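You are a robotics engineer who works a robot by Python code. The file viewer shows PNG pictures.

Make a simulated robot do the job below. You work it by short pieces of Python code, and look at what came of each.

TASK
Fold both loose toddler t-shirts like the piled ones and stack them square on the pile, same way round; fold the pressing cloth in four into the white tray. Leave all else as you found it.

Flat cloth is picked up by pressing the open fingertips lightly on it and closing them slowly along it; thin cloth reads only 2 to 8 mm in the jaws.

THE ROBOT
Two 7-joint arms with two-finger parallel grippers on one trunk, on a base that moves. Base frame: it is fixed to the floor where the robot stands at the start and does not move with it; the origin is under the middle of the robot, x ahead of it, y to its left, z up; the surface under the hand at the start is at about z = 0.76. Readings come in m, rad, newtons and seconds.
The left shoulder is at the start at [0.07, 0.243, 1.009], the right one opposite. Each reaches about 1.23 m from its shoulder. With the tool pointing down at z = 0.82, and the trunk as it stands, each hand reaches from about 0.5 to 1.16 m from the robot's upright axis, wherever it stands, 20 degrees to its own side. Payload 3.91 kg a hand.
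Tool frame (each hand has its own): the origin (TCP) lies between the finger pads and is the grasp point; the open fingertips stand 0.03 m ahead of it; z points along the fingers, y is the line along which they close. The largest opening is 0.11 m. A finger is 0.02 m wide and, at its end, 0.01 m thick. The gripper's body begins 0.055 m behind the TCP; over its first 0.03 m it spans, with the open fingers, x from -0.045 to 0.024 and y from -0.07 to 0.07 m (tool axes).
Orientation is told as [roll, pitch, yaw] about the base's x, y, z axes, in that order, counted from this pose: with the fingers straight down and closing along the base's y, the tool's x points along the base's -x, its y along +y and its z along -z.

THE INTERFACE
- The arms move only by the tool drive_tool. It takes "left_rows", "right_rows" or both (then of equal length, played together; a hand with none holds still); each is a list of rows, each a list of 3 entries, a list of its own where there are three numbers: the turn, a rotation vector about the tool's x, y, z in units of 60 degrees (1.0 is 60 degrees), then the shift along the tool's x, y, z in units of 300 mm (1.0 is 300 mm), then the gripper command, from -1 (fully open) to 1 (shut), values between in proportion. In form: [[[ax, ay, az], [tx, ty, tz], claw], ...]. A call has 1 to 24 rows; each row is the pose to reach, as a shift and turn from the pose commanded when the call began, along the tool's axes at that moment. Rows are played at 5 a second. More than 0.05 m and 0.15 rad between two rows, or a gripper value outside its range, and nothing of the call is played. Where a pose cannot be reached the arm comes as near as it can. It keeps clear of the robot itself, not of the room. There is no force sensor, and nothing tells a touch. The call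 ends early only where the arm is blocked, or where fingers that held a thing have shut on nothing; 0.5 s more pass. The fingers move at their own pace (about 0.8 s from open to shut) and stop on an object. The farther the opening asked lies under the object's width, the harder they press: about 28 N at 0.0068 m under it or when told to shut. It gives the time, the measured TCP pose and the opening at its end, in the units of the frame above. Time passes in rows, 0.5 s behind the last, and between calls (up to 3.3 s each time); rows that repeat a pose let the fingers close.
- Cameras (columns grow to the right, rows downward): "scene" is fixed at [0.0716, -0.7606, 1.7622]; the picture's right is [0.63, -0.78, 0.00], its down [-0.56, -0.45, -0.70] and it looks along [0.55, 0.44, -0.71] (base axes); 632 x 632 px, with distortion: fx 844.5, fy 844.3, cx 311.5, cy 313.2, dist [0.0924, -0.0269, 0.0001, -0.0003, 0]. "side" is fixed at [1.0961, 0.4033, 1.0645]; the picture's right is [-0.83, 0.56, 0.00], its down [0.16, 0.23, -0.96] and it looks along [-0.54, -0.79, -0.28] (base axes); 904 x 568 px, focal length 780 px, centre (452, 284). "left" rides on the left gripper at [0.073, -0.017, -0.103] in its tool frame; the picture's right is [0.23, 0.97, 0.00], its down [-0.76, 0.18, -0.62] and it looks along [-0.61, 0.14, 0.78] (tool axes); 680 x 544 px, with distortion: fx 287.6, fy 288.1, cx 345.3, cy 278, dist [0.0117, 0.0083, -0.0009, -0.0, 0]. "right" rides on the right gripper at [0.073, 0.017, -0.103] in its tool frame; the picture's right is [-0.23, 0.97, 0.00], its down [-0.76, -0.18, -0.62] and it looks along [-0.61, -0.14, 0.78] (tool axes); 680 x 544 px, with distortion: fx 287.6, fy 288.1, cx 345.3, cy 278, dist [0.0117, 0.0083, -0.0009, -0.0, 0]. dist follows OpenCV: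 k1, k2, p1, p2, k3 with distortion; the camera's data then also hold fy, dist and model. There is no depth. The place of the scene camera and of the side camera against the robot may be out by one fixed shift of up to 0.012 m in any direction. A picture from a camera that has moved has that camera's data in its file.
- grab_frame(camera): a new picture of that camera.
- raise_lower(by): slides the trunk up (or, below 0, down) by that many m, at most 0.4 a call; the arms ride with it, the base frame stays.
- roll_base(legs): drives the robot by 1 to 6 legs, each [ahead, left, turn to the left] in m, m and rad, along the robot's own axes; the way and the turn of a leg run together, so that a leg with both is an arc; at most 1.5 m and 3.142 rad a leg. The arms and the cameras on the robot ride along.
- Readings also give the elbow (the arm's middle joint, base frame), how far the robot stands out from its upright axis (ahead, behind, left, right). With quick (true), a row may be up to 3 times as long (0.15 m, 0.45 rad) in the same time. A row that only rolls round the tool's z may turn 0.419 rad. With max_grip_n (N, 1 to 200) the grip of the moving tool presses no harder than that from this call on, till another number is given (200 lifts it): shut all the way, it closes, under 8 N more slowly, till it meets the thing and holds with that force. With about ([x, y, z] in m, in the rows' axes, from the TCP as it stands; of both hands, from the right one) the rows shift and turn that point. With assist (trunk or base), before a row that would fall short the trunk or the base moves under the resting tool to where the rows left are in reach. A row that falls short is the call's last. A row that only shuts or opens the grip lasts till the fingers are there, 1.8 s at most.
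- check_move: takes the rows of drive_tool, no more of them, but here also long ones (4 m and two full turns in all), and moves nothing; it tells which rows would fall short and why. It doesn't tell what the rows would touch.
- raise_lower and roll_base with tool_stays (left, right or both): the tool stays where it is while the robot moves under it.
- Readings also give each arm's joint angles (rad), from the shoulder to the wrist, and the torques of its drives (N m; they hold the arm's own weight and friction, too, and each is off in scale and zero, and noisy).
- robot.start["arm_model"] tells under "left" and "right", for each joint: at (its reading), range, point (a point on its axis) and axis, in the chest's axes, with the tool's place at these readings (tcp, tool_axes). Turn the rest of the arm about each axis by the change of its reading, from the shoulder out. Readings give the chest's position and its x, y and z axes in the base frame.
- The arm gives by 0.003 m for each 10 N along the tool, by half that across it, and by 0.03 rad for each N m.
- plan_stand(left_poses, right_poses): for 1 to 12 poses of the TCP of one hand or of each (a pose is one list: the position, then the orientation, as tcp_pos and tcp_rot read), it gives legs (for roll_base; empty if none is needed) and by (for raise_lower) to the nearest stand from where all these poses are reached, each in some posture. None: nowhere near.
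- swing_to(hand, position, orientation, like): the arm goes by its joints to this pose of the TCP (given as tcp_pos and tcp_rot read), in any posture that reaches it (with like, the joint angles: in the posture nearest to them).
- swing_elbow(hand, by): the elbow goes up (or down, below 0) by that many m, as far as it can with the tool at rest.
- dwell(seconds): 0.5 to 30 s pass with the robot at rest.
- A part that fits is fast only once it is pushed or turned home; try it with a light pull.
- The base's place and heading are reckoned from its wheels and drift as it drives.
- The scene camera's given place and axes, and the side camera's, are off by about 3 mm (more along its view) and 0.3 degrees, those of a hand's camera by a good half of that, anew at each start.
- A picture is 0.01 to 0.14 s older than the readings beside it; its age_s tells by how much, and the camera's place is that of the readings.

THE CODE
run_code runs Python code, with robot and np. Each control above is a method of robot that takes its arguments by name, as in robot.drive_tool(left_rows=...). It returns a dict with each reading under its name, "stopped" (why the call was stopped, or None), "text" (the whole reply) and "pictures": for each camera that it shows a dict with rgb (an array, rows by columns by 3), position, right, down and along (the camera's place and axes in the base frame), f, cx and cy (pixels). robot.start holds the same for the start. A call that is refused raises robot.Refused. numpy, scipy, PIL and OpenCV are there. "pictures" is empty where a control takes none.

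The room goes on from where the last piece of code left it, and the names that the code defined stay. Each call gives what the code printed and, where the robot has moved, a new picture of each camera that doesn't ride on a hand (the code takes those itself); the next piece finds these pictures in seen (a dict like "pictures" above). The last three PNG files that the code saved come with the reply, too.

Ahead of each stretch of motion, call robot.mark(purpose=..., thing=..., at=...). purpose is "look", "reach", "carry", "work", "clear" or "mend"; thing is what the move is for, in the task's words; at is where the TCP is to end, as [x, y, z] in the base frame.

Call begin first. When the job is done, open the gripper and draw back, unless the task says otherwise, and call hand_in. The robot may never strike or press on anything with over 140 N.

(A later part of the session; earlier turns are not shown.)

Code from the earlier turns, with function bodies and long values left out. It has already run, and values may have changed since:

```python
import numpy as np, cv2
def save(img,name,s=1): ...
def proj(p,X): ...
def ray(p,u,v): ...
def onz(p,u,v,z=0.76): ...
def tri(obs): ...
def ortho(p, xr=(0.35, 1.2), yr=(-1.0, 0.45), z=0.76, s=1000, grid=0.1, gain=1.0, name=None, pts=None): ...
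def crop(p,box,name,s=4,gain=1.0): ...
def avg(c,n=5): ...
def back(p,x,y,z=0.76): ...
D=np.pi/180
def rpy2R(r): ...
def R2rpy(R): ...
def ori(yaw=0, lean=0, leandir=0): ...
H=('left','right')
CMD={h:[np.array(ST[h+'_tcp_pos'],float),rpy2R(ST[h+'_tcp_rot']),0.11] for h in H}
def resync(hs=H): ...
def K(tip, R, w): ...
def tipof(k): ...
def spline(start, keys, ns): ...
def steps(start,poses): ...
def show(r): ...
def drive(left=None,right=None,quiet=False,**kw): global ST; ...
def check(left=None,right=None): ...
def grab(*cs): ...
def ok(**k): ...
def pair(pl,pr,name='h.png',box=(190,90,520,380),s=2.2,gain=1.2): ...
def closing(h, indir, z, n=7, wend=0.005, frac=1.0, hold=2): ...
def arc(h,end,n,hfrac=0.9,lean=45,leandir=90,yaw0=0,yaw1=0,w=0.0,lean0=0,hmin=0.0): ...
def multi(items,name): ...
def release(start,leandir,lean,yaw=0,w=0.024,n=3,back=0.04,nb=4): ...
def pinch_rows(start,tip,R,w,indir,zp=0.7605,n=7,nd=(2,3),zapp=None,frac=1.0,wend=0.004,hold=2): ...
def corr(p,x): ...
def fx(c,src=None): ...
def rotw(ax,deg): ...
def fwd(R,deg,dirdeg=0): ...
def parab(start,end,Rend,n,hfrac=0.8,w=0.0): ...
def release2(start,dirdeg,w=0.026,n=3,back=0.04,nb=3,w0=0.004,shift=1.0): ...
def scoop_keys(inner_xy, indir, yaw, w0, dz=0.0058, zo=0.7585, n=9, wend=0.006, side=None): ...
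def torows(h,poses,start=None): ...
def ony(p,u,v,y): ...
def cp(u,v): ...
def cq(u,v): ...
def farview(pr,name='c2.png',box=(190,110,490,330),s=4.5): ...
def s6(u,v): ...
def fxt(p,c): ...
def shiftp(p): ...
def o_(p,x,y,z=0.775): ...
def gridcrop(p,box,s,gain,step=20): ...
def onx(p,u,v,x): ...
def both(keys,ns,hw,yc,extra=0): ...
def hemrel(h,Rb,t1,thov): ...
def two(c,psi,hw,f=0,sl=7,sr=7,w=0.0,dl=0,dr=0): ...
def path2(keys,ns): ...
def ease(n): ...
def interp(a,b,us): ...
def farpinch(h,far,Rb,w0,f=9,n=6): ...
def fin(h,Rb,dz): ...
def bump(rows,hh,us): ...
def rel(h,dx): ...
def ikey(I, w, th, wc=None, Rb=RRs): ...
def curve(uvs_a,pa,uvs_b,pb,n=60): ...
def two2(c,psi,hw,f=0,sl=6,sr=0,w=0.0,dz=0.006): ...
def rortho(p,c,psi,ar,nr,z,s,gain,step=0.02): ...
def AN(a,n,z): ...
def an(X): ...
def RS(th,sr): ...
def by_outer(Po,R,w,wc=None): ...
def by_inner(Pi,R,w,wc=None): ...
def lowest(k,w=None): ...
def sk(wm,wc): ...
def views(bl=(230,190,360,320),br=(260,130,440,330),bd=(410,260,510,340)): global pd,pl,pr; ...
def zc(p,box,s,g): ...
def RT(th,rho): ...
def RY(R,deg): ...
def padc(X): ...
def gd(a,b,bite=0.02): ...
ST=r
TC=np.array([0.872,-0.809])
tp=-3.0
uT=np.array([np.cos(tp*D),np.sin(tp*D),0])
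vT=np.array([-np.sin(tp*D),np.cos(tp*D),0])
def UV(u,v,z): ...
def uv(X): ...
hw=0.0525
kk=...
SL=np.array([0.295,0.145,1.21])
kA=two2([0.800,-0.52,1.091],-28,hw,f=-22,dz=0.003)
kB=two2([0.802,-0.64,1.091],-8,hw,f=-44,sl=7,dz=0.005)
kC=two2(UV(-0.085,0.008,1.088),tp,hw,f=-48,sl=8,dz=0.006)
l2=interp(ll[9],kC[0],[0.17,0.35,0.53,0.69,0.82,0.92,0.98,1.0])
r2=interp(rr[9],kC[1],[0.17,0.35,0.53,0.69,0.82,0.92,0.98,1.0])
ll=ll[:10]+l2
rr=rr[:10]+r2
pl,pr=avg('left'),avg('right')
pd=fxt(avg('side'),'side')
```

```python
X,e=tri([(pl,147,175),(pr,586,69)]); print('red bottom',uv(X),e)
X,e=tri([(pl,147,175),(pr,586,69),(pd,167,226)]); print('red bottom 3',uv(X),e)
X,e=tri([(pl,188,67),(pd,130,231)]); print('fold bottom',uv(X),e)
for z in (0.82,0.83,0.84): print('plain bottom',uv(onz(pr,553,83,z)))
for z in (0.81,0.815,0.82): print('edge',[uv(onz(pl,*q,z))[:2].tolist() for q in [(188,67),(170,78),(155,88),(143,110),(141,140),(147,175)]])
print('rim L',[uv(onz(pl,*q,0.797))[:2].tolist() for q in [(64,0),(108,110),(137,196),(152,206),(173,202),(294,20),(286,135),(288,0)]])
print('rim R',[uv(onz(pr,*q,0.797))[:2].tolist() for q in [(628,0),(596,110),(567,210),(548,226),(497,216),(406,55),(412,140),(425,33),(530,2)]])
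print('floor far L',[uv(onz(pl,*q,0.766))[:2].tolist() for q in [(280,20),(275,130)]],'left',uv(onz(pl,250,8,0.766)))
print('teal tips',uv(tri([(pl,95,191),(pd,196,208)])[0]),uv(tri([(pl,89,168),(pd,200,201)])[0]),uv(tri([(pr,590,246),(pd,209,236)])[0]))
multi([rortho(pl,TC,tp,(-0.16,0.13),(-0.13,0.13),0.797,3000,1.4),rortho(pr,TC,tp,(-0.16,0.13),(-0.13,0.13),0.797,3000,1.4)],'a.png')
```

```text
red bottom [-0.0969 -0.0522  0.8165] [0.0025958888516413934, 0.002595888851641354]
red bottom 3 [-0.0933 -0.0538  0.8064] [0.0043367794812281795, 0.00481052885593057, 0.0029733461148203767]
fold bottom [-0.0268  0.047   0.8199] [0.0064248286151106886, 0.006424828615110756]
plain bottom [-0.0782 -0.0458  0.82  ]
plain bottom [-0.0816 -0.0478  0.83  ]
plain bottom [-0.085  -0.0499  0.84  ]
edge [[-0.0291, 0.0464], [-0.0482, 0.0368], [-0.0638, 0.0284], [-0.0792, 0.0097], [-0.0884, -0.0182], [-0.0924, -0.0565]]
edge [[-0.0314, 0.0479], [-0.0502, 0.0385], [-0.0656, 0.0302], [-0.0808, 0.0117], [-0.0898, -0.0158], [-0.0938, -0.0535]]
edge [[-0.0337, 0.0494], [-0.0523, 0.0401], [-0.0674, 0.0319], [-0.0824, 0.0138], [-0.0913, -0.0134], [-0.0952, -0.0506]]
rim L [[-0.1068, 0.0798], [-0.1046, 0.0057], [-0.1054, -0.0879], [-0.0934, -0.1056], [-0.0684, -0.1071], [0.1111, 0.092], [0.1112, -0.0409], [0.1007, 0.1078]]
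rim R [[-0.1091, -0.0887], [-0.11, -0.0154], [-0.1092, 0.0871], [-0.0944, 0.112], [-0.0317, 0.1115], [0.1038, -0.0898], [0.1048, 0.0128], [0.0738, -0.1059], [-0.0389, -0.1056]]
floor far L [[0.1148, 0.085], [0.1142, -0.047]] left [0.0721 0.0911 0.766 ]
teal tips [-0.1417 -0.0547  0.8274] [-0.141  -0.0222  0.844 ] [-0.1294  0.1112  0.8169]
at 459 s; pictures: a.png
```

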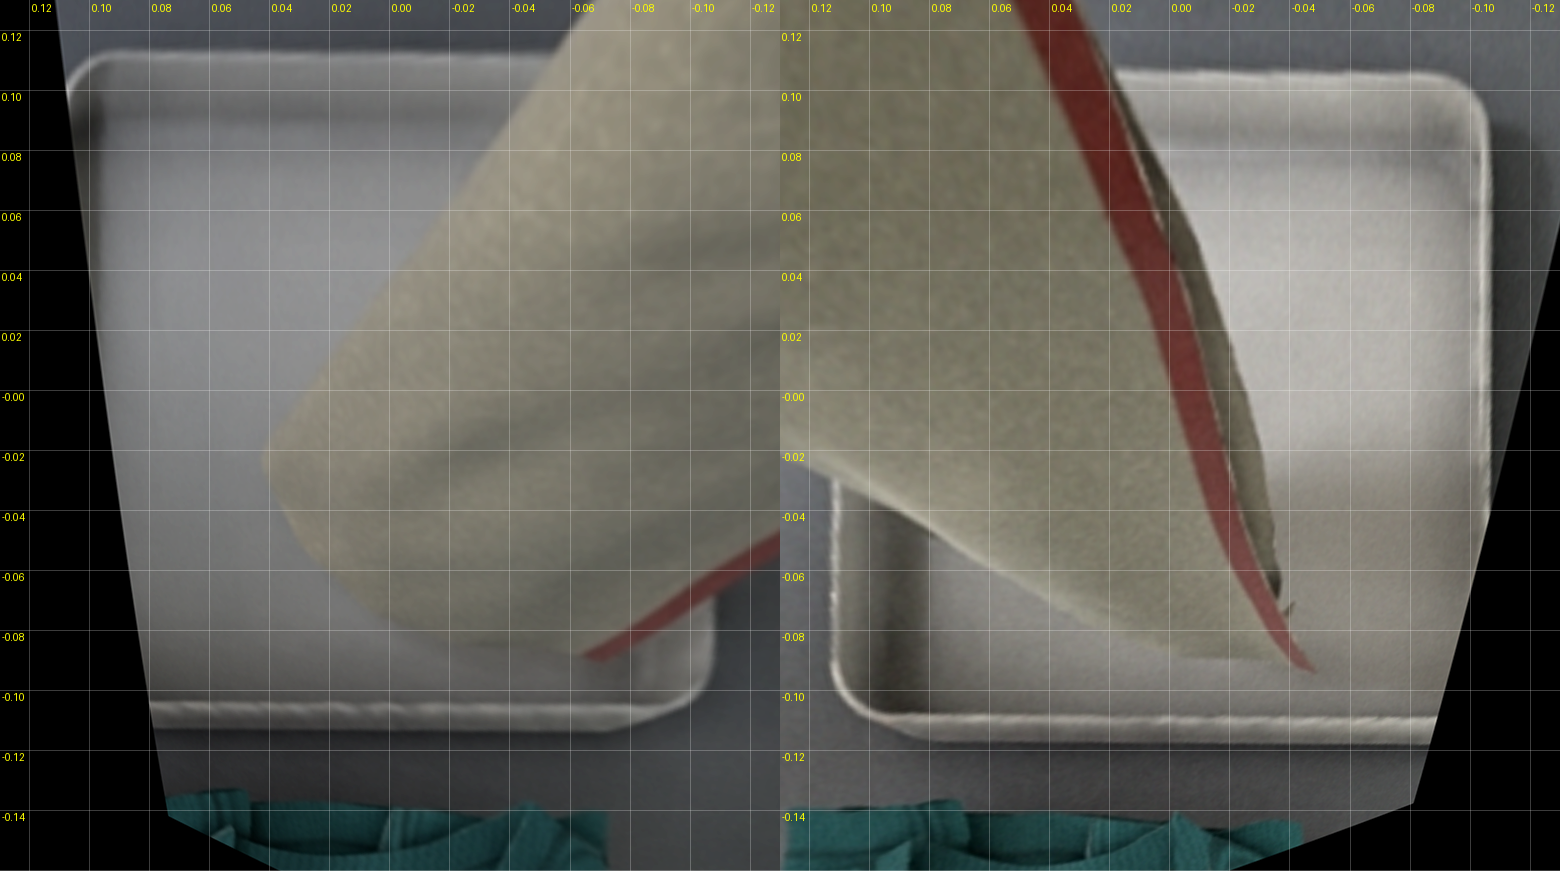

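```python
kD=two2(UV(-0.076,0.007,1.060),tp+9,hw,f=-14,sl=7,dz=0.003)
us=ease(8)
ll=interp(CMD['left'],kD[0],us); rr=interp(CMD['right'],kD[1],us)
print(steps(CMD['left'],ll),steps(CMD['right'],rr))
if ok(left=ll,right=rr):
    robot.mark(purpose='carry',thing='pressing cloth',at=[float(v) for v in rr[-1][0]])
    r=drive(left=ll,right=rr)
    pl,pr=avg('left'),avg('right'); pd=fxt(avg('side'),'side')
    multi([gridcrop(pl,(160,0,460,280),2.8,1.4,20),gridcrop(pr,(250,0,550,280),2.8,1.4,20)],'a.png')
    gridcrop(pd,(0,30,260,310),3.4,1.5,20).save('b.png')
```

```text
(np.float64(0.003952106461634268), 0.10043288387412753) (np.float64(0.006390431706105658), 0.10001345552810416)
every row is in reach
t 461.4 stopped: None
left tip [ 0.7902 -0.7467  1.0591] err mm [-0.8 -0.8  0.6] rot err [-0.003 -0.002 -0.001] open 0.004 elbow [0.694, -0.213, 1.3]
    q [1.747, -0.112, -1.744, 0.949, 1.557, -1.414, 0.129] tau [58.26, 3.72, 11.27, -1.74, -0.56, -0.18, 0.01]
right tip [ 0.8007 -0.8504  1.0624] err mm [-1.3 -0.3  0.9] rot err [ 0.004 -0.001  0.   ] open 0.0029 elbow [0.244, -0.776, 1.233]
    q [1.611, 0.714, -1.485, 1.194, 1.593, -1.435, -1.74] tau [58.77, 0.93, 16.95, 0.34, -0.14, 0.33, -0.04]
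at 462 s; pictures: scene, side, a.png, b.png
```

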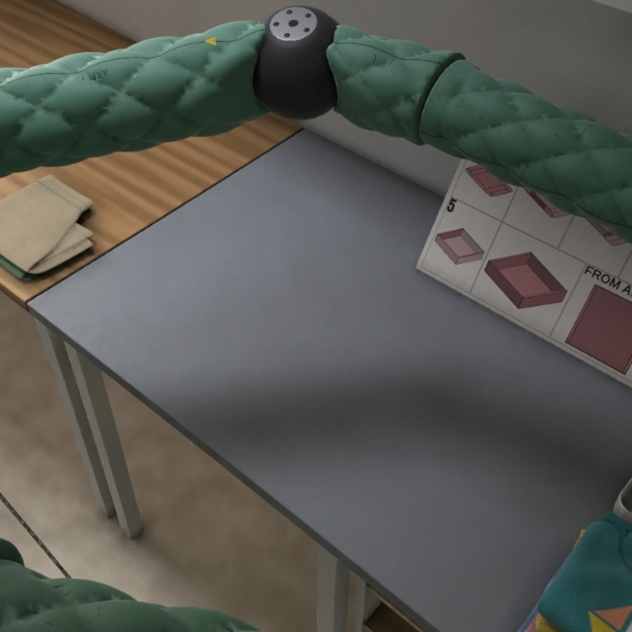

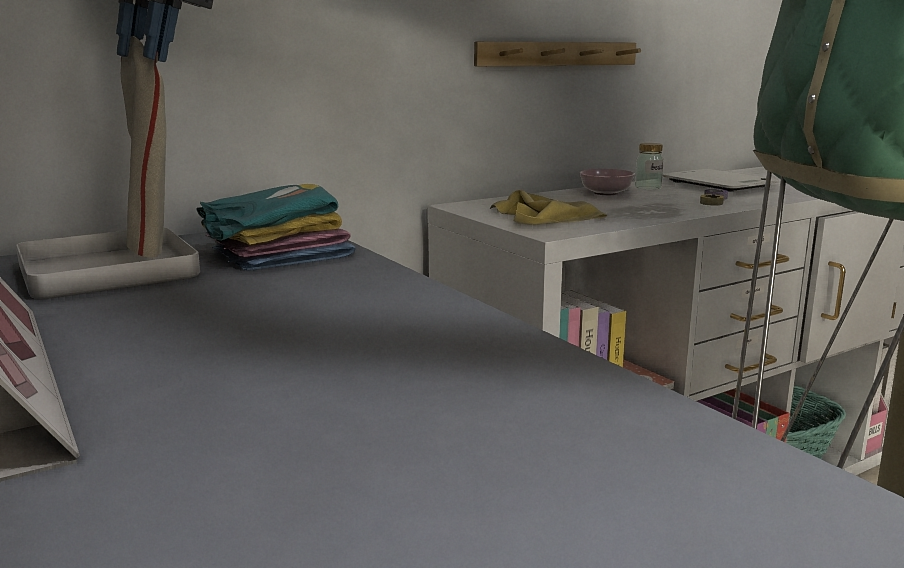

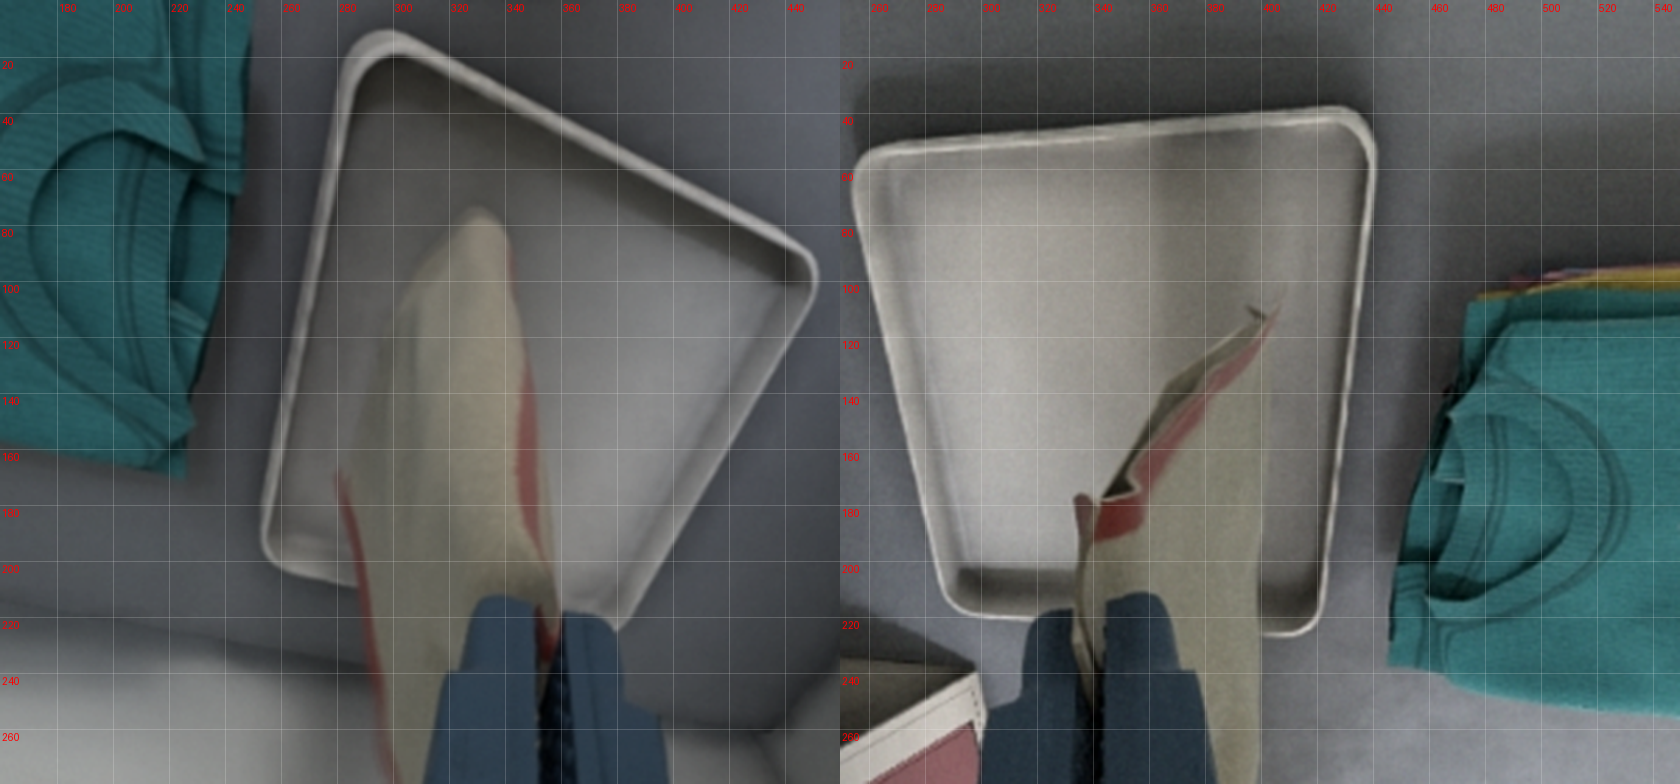

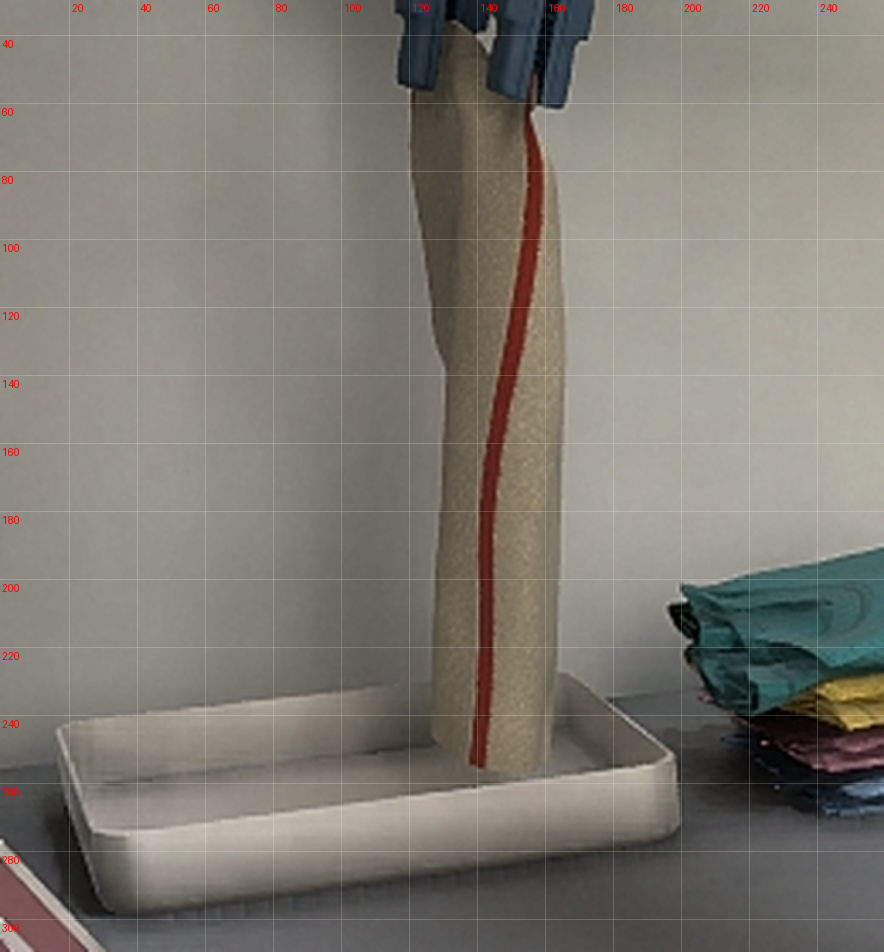

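```python
pl,pr=avg('left'),avg('right'); pd=fxt(avg('side'),'side')
multi([gridcrop(pl,(250,50,370,200),5.5,1.6,10),gridcrop(pr,(330,80,450,230),5.5,1.6,10),gridcrop(pd,(115,210,175,270),8,1.6,10)],'a.png')
X,e=tri([(pl,279,167),(pr,407,107)]); print('red bottom',uv(X),e)
X,e=tri([(pl,331,74),(pd,148,257)]); print('fold bottom',uv(X),e)
for z in (0.78,0.785): print('edge',[uv(onz(pl,*q,z))[:2].tolist() for q in [(340,83),(331,74),(322,77),(312,88),(302,106),(292,130),(279,167)]])
for z in (0.79,0.80,0.81): print('plain bottom',uv(onz(pr,395,109,z)))
for h in H: print(h,uv(tipof(CMD[h])))
```

```text
red bottom [-0.0792 -0.0461  0.7926] [0.000510430052121975, 0.0005104300521220823]
fold bottom [-0.0417  0.0738  0.7872] [0.00492602514110355, 0.004926025141103452]
edge [[-0.0315, 0.0693], [-0.0448, 0.0739], [-0.0538, 0.0677], [-0.0617, 0.0535], [-0.0677, 0.0315], [-0.0725, 0.0008], [-0.0775, -0.0523]]
edge [[-0.0329, 0.0701], [-0.0461, 0.0748], [-0.055, 0.0686], [-0.0627, 0.0546], [-0.0687, 0.0328], [-0.0734, 0.0026], [-0.0784, -0.0499]]
plain bottom [-0.0644 -0.044   0.79  ]
plain bottom [-0.0655 -0.046   0.8   ]
plain bottom [-0.0665 -0.048   0.81  ]
left [-0.0842  0.0589  1.0585]
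right [-0.0678 -0.0449  1.0615]
at 462 s; pictures: a.png
```

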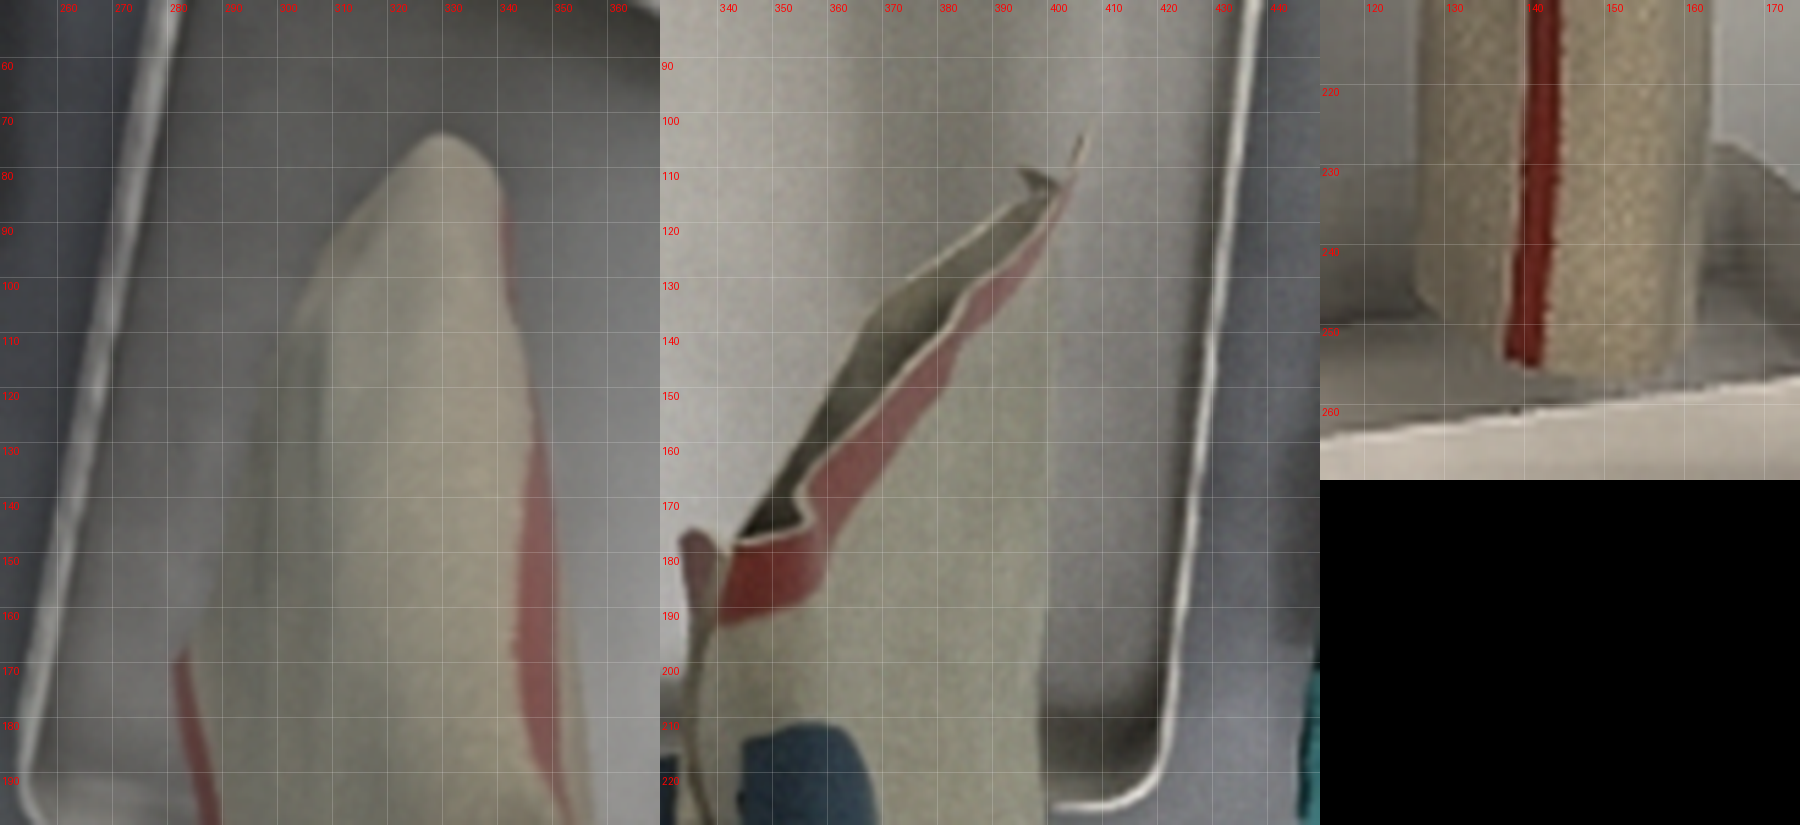

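```python
keys=[two2(UV(-0.094,0.001,1.047),tp+17,hw,f=-12,sl=7,dz=0.003),
      two2(UV(-0.062,0.001,1.034),tp+14,hw,f=-12,sl=7,dz=0.003),
      two2(UV(-0.020,0.002,1.018),tp+6,hw,f=-13,sl=9,dz=0.003),
      two2(UV(0.028,0.003,0.982),tp+1,hw,f=-19,sl=12,dz=0.003)]
ll,rr=path2(keys,[5,5,5,6])
print(steps(CMD['left'],ll),steps(CMD['right'],rr),max(gd(a,b) for a,b in zip(ll,rr)),max(np.linalg.norm(tipof(a)-0.22*a[1][:,2]-SL) for a in ll))
if ok(left=ll,right=rr):
    robot.mark(purpose='work',thing='pressing cloth',at=[float(v) for v in rr[-1][0]])
    r=drive(left=ll,right=rr)
    pl,pr=avg('left'),avg('right'); pd=fxt(avg('side'),'side')
    multi([rortho(pl,TC,tp,(-0.13,0.13),(-0.13,0.13),0.768,3000,1.4),rortho(pr,TC,tp,(-0.13,0.13),(-0.13,0.13),0.768,3000,1.4)],'a.png')
    gridcrop(pd,(0,80,260,310),3.8,1.5,20).save('b.png')
    multi([zc(pl,(100,0,460,280),2.3,1.4),zc(pr,(250,0,610,280),2.3,1.4)],'c.png')
```

```text
(np.float64(0.010910805873638197), 0.030414480764034666) (np.float64(0.010162124219309884), 0.028783331498638667) 0.1092116772272035 1.0081319380578986
every row is in reach
t 466.7 stopped: None
left tip [ 0.9014 -0.7564  0.9806] err mm [-0.5 -1.4  0.2] rot err [-0.001  0.002  0.005] open 0.004 elbow [0.703, -0.212, 1.24]
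    q [1.635, -0.101, -1.77, 0.775, 1.461, -1.197, -0.161] tau [62.41, 0.1, 10.11, -0.63, -0.69, 0.07, 0.23]
right tip [ 0.8977 -0.8608  0.983 ] err mm [-0.7 -0.9 -0.6] rot err [ 0.002 -0.003  0.002] open 0.0029 elbow [0.326, -0.735, 1.193]
    q [1.522, 0.545, -1.475, 0.939, 1.529, -1.26, -1.696] tau [64.29, 2.14, 13.75, 0.13, -0.03, 0.46, -0.07]
at 467 s; pictures: scene, side, a.png, b.png, c.png
```

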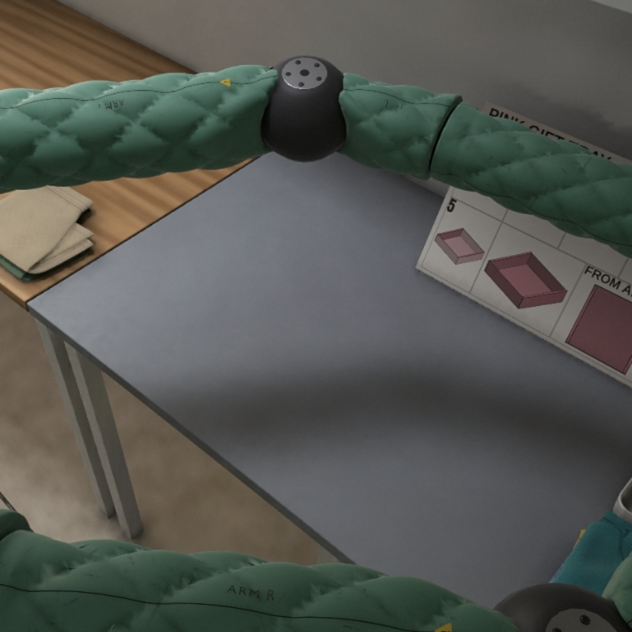

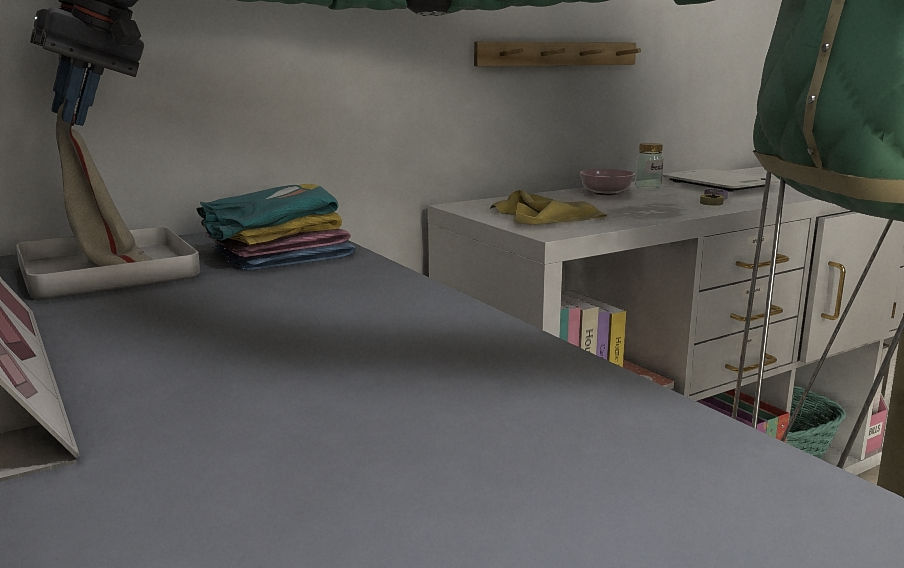

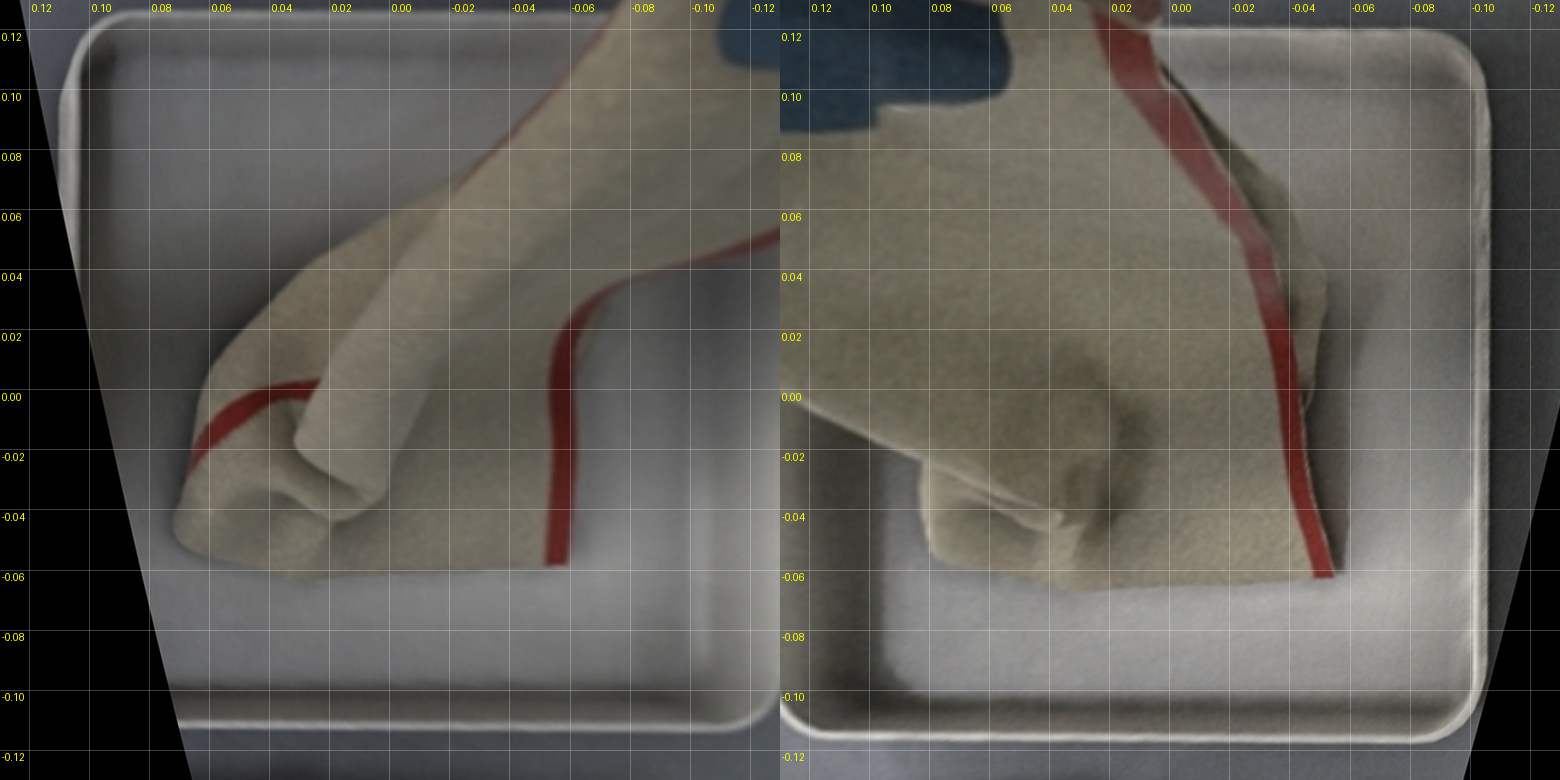

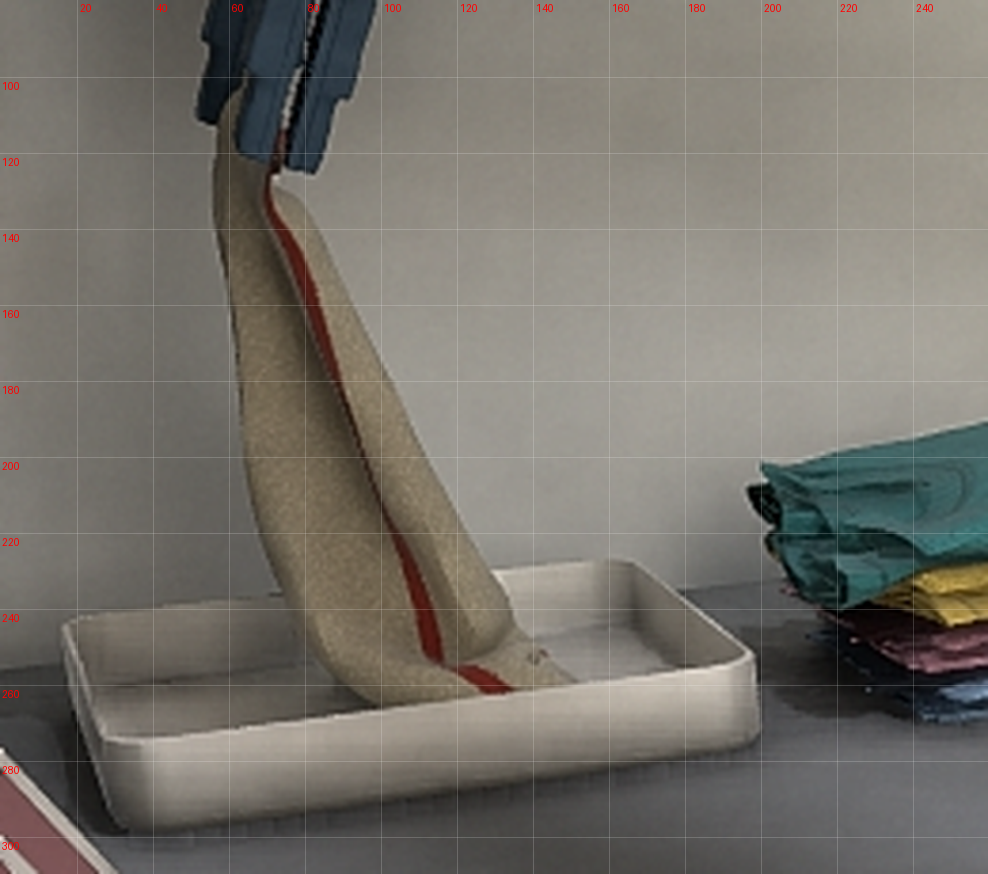

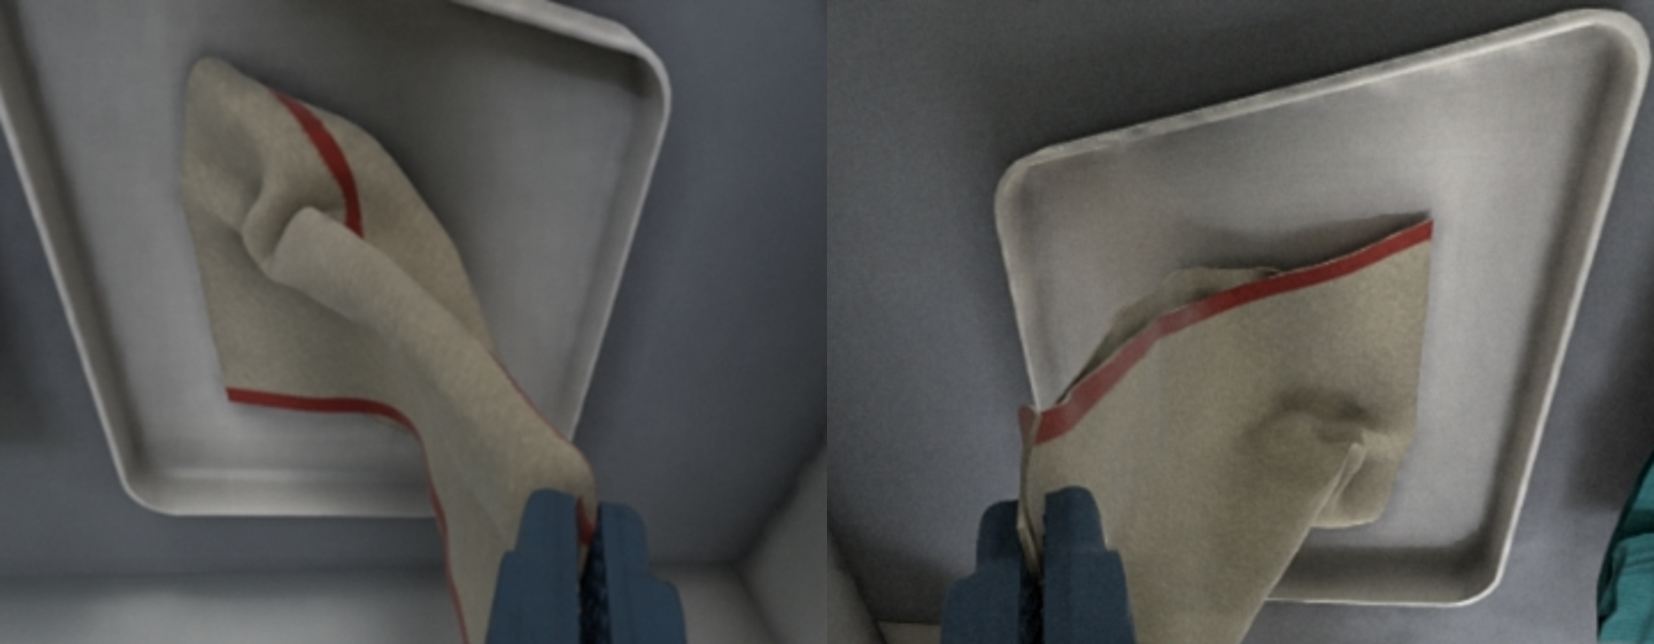

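```python
pr=avg('right',10); pl=avg('left',10); pd=fxt(avg('side',10),'side')
multi([zc(pr,(380,70,530,180),7,1.9),zc(pd,(100,225,170,275),11,1.8)],'a.png')
X,e=tri([(pl,100+227/2.3,401/2.3),(pr,250+(1432-828)/2.3,221/2.3)]); print('red corner',uv(X),e)
X,e=tri([(pl,100+205/2.3,60/2.3),(pr,250+(1378-828)/2.3,520/2.3)]); print('fold corner',uv(X),e)
```

```text
red corner [-0.0594 -0.0551  0.7749] [0.0017165355218323128, 0.0017165355218321293]
fold corner [-0.0509  0.0736  0.7784] [0.003975436218435189, 0.003975436218435152]
at 467 s; pictures: a.png
```

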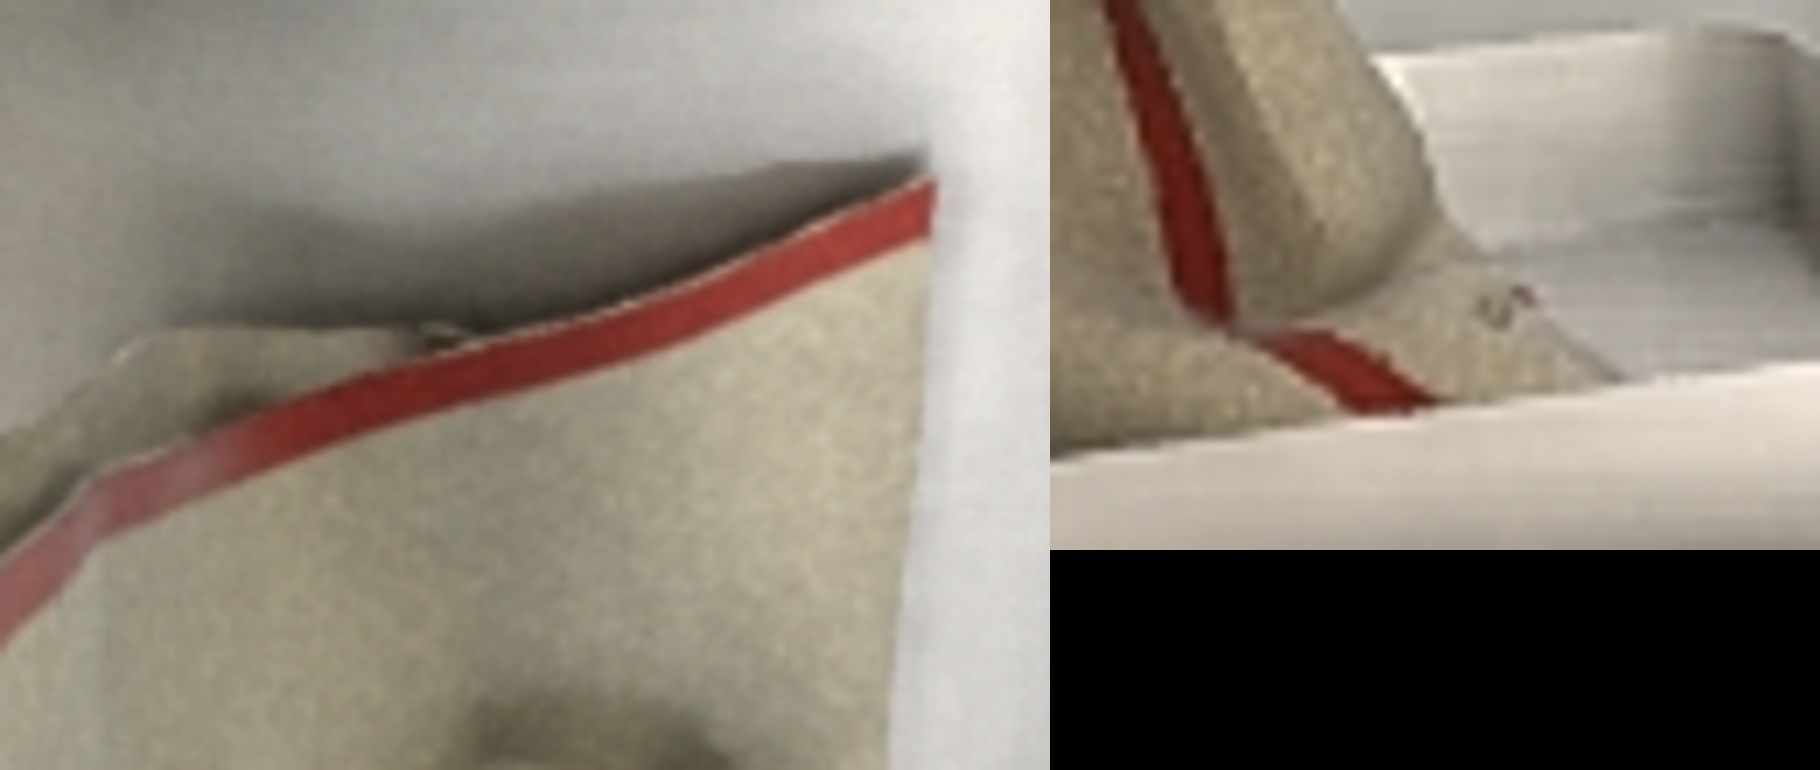

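```python
print('plain edge on the floor',[uv(onz(pr,*q,0.767)).tolist() for q in [(447,118),(440,116),(420,117),(402,117),(395,122)]])
print('red edge',[uv(onz(pr,*q,0.774)).tolist() for q in [(513,96),(490,106),(465,115),(445,120),(420,126),(400,136)]])
multi([gridcrop(pl,(180,130,340,290),5.5,1.9,10),gridcrop(pr,(320,90,480,200),5.5,1.9,10)],'a.png')
```

```text
plain edge on the floor [[-0.0064, -0.0442, 0.767], [0.0002, -0.047, 0.767], [0.0197, -0.049, 0.767], [0.0379, -0.0517, 0.767], [0.0457, -0.0481, 0.767]]
red edge [[-0.0615, -0.0549, 0.774], [-0.044, -0.0501, 0.774], [-0.0231, -0.046, 0.774], [-0.0051, -0.0444, 0.774], [0.019, -0.0424, 0.774], [0.0401, -0.0355, 0.774]]
at 467 s; pictures: a.png
```

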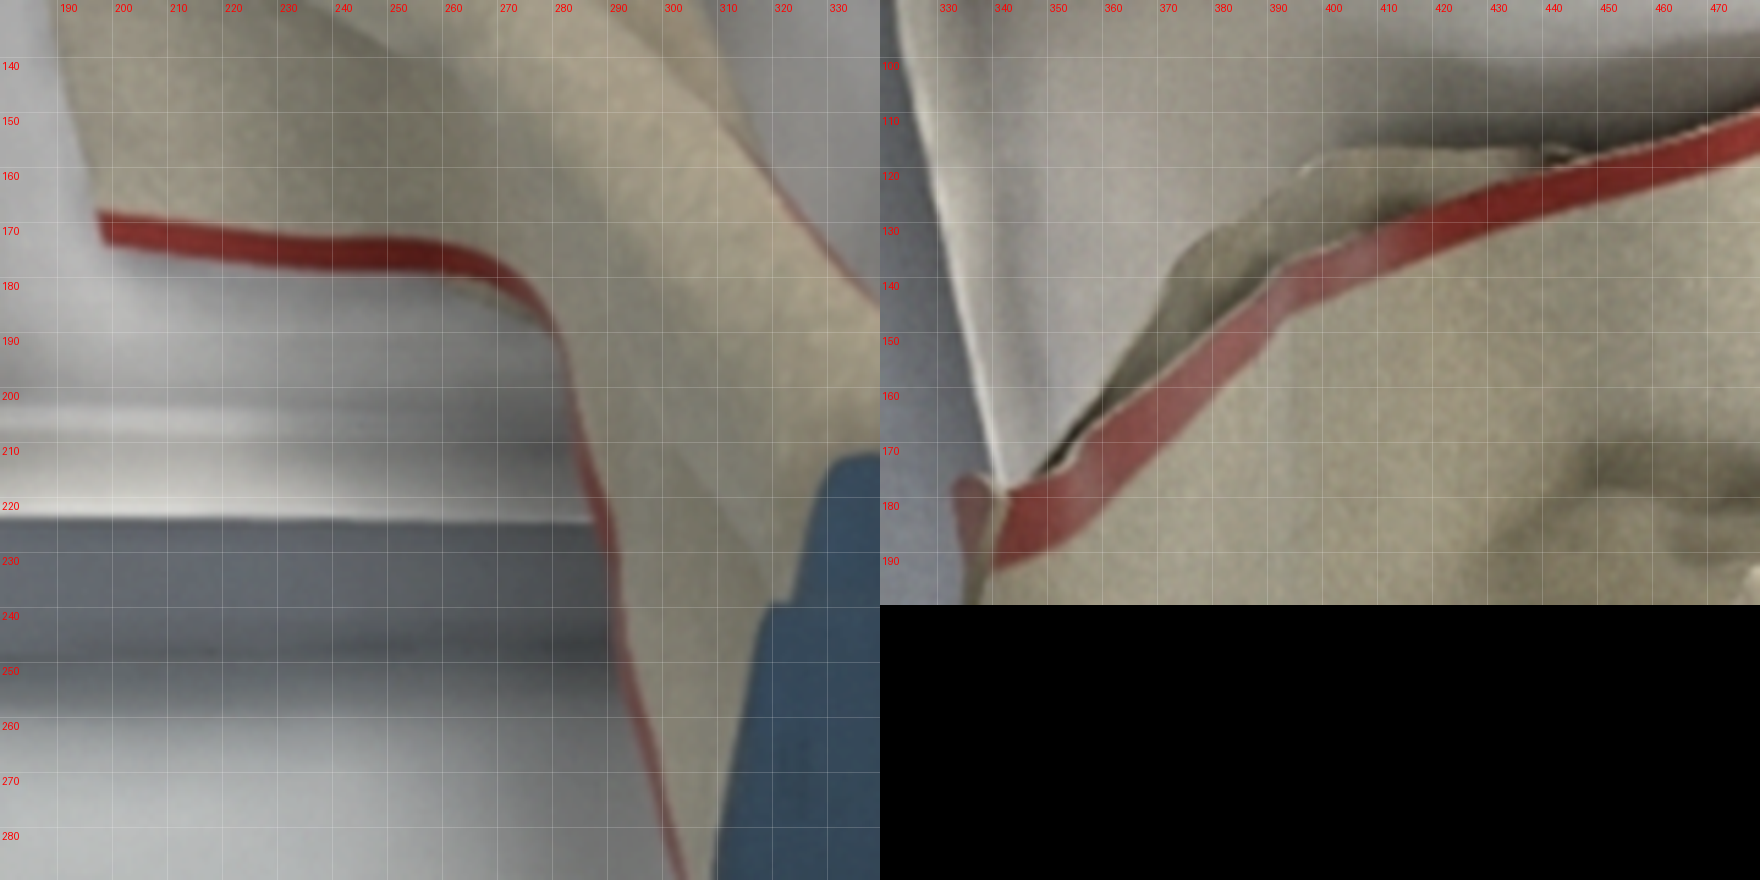

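```python
def repose(p,h,tip,R):
    Rn=rpy2R(ST[h+'_tcp_rot']); pn=np.array(ST[h+'_tcp_pos']); q=dict(p); M=R@Rn.T
    q['position']=np.array(tip)-0.03*R[:,2]+M@(p['position']-pn)
    for k in ('right','down','along'): q[k]=M@p[k]
    return q
ql=repose(pl,'left',[0.7889,-0.7455,1.0862],kC[0][1]); qr=repose(pr,'right',[0.7832,-0.8498,1.0912],kC[1][1])
for a,b in [((631,246),(61.5,241.5)),((645,234),(72.3,254)),((631,246),(72.3,254)),((645,234),(61.5,241.5))]:
    X,e=tri([(ql,*a),(qr,*b)]); print(a,b,X.round(3),np.round(e,4))
for a in [(631,246),(645,234),(680,269),(680,252)]: print('L',a,[onx(ql,*a,x).round(3).tolist() for x in (1.03,1.13,1.23)])
for a in [(61.5,241.5),(72.3,254),(0,286),(0,265)]: print('R',a,[onx(qr,*a,x).round(3).tolist() for x in (1.03,1.13,1.23)])
print('R top thing',[[onx(qr,*a,x).round(3).tolist() for x in (1.03,1.13,1.23)] for a in [(0,19),(90,10),(180,0)]])
```

```text
(631, 246) (61.5, 241.5) [ 1.174 -0.832  1.251] [0.003 0.003]
(645, 234) (72.3, 254) [ 1.176 -0.813  1.251] [0.0018 0.0018]
(631, 246) (72.3, 254) [ 1.143 -0.82   1.246] [0.0016 0.0016]
(645, 234) (61.5, 241.5) [ 1.212 -0.826  1.257] [0.0032 0.0032]
L (631, 246) [[1.03, -0.777, 1.224], [1.13, -0.815, 1.245], [1.23, -0.853, 1.265]]
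L (645, 234) [[1.03, -0.764, 1.224], [1.13, -0.798, 1.244], [1.23, -0.831, 1.264]]
L (680, 269) [[1.03, -0.776, 1.26], [1.13, -0.813, 1.291], [1.23, -0.85, 1.322]]
L (680, 252) [[1.03, -0.764, 1.25], [1.13, -0.798, 1.277], [1.23, -0.832, 1.305]]
R (61.5, 241.5) [[1.03, -0.856, 1.225], [1.13, -0.839, 1.241], [1.23, -0.823, 1.256]]
R (72.3, 254) [[1.03, -0.843, 1.226], [1.13, -0.823, 1.242], [1.23, -0.803, 1.258]]
R (0, 286) [[1.03, -0.842, 1.278], [1.13, -0.822, 1.309], [1.23, -0.802, 1.339]]
R (0, 265) [[1.03, -0.857, 1.267], [1.13, -0.841, 1.294], [1.23, -0.825, 1.322]]
R top thing [[[1.03, -0.997, 1.155], [1.13, -1.02, 1.151], [1.23, -1.043, 1.147]], [[1.03, -0.997, 1.099], [1.13, -1.02, 1.08], [1.23, -1.043, 1.061]], [[1.03, -0.997, 1.027], [1.13, -1.019, 0.987], [1.23, -1.042, 0.948]]]
at 467 s; pictures: none, as the robot has not moved
```

```python
robot.mark(purpose='mend',thing='pressing cloth',at=[float(v) for v in CMD['right'][0]])
r=robot.roll_base(legs=[[0.10,0,0]],tool_stays='both'); ST=r; print(r['stopped']); show(r); resync(); print(r['text'][-330:])
pl,pr=avg('left'),avg('right'); pd=fxt(avg('side'),'side')
multi([rortho(pl,TC,tp,(-0.13,0.13),(-0.13,0.13),0.797,3000,1.4),rortho(pr,TC,tp,(-0.13,0.13),(-0.13,0.13),0.797,3000,1.4)],'a.png')
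```

```text
None
t 470.2 stopped: None
left tip [ 0.8978 -0.7531  0.9819] err mm [-4.1  2.   1.4] rot err [-0.003 -0.001 -0.002] open 0.004 elbow [0.828, -0.199, 1.275]
    q [1.703, 0.037, -1.819, 1.19, 1.415, -1.206, 0.119] tau [56.91, 0.61, 13.29, -1.44, -0.63, 0.09, 0.16]
right tip [ 0.893  -0.8573  0.9852] err mm [-5.4  2.6  1.6] rot err [-0.    -0.005  0.003] open 0.0029 elbow [0.31, -0.832, 1.195]
    q [1.525, 0.747, -1.508, 1.34, 1.494, -1.25, -1.485] tau [56.82, 1.09, 17.38, 0.71, 0.1, 0.41, -0.06]
 17.38, 0.71, 0.1, 0.41, -0.06]
right_elbow: [0.31, -0.832, 1.195]
trunk travel left (down, up): [-0.657, 0.283]
robot x, y, heading: [0.1907, -0.0799, -0.539]
stands out: [1.04, 0.27, 0.32, 0.67]
chest position: [0.1998, -0.0897, 1.2113]
chest axes: [[0.8565, -0.5159, -0.0116], [0.516, 0.8566, 0.0035], [0.0081, -0.009, 0.9999]]
at 470 s; pictures: scene, side, a.png
```

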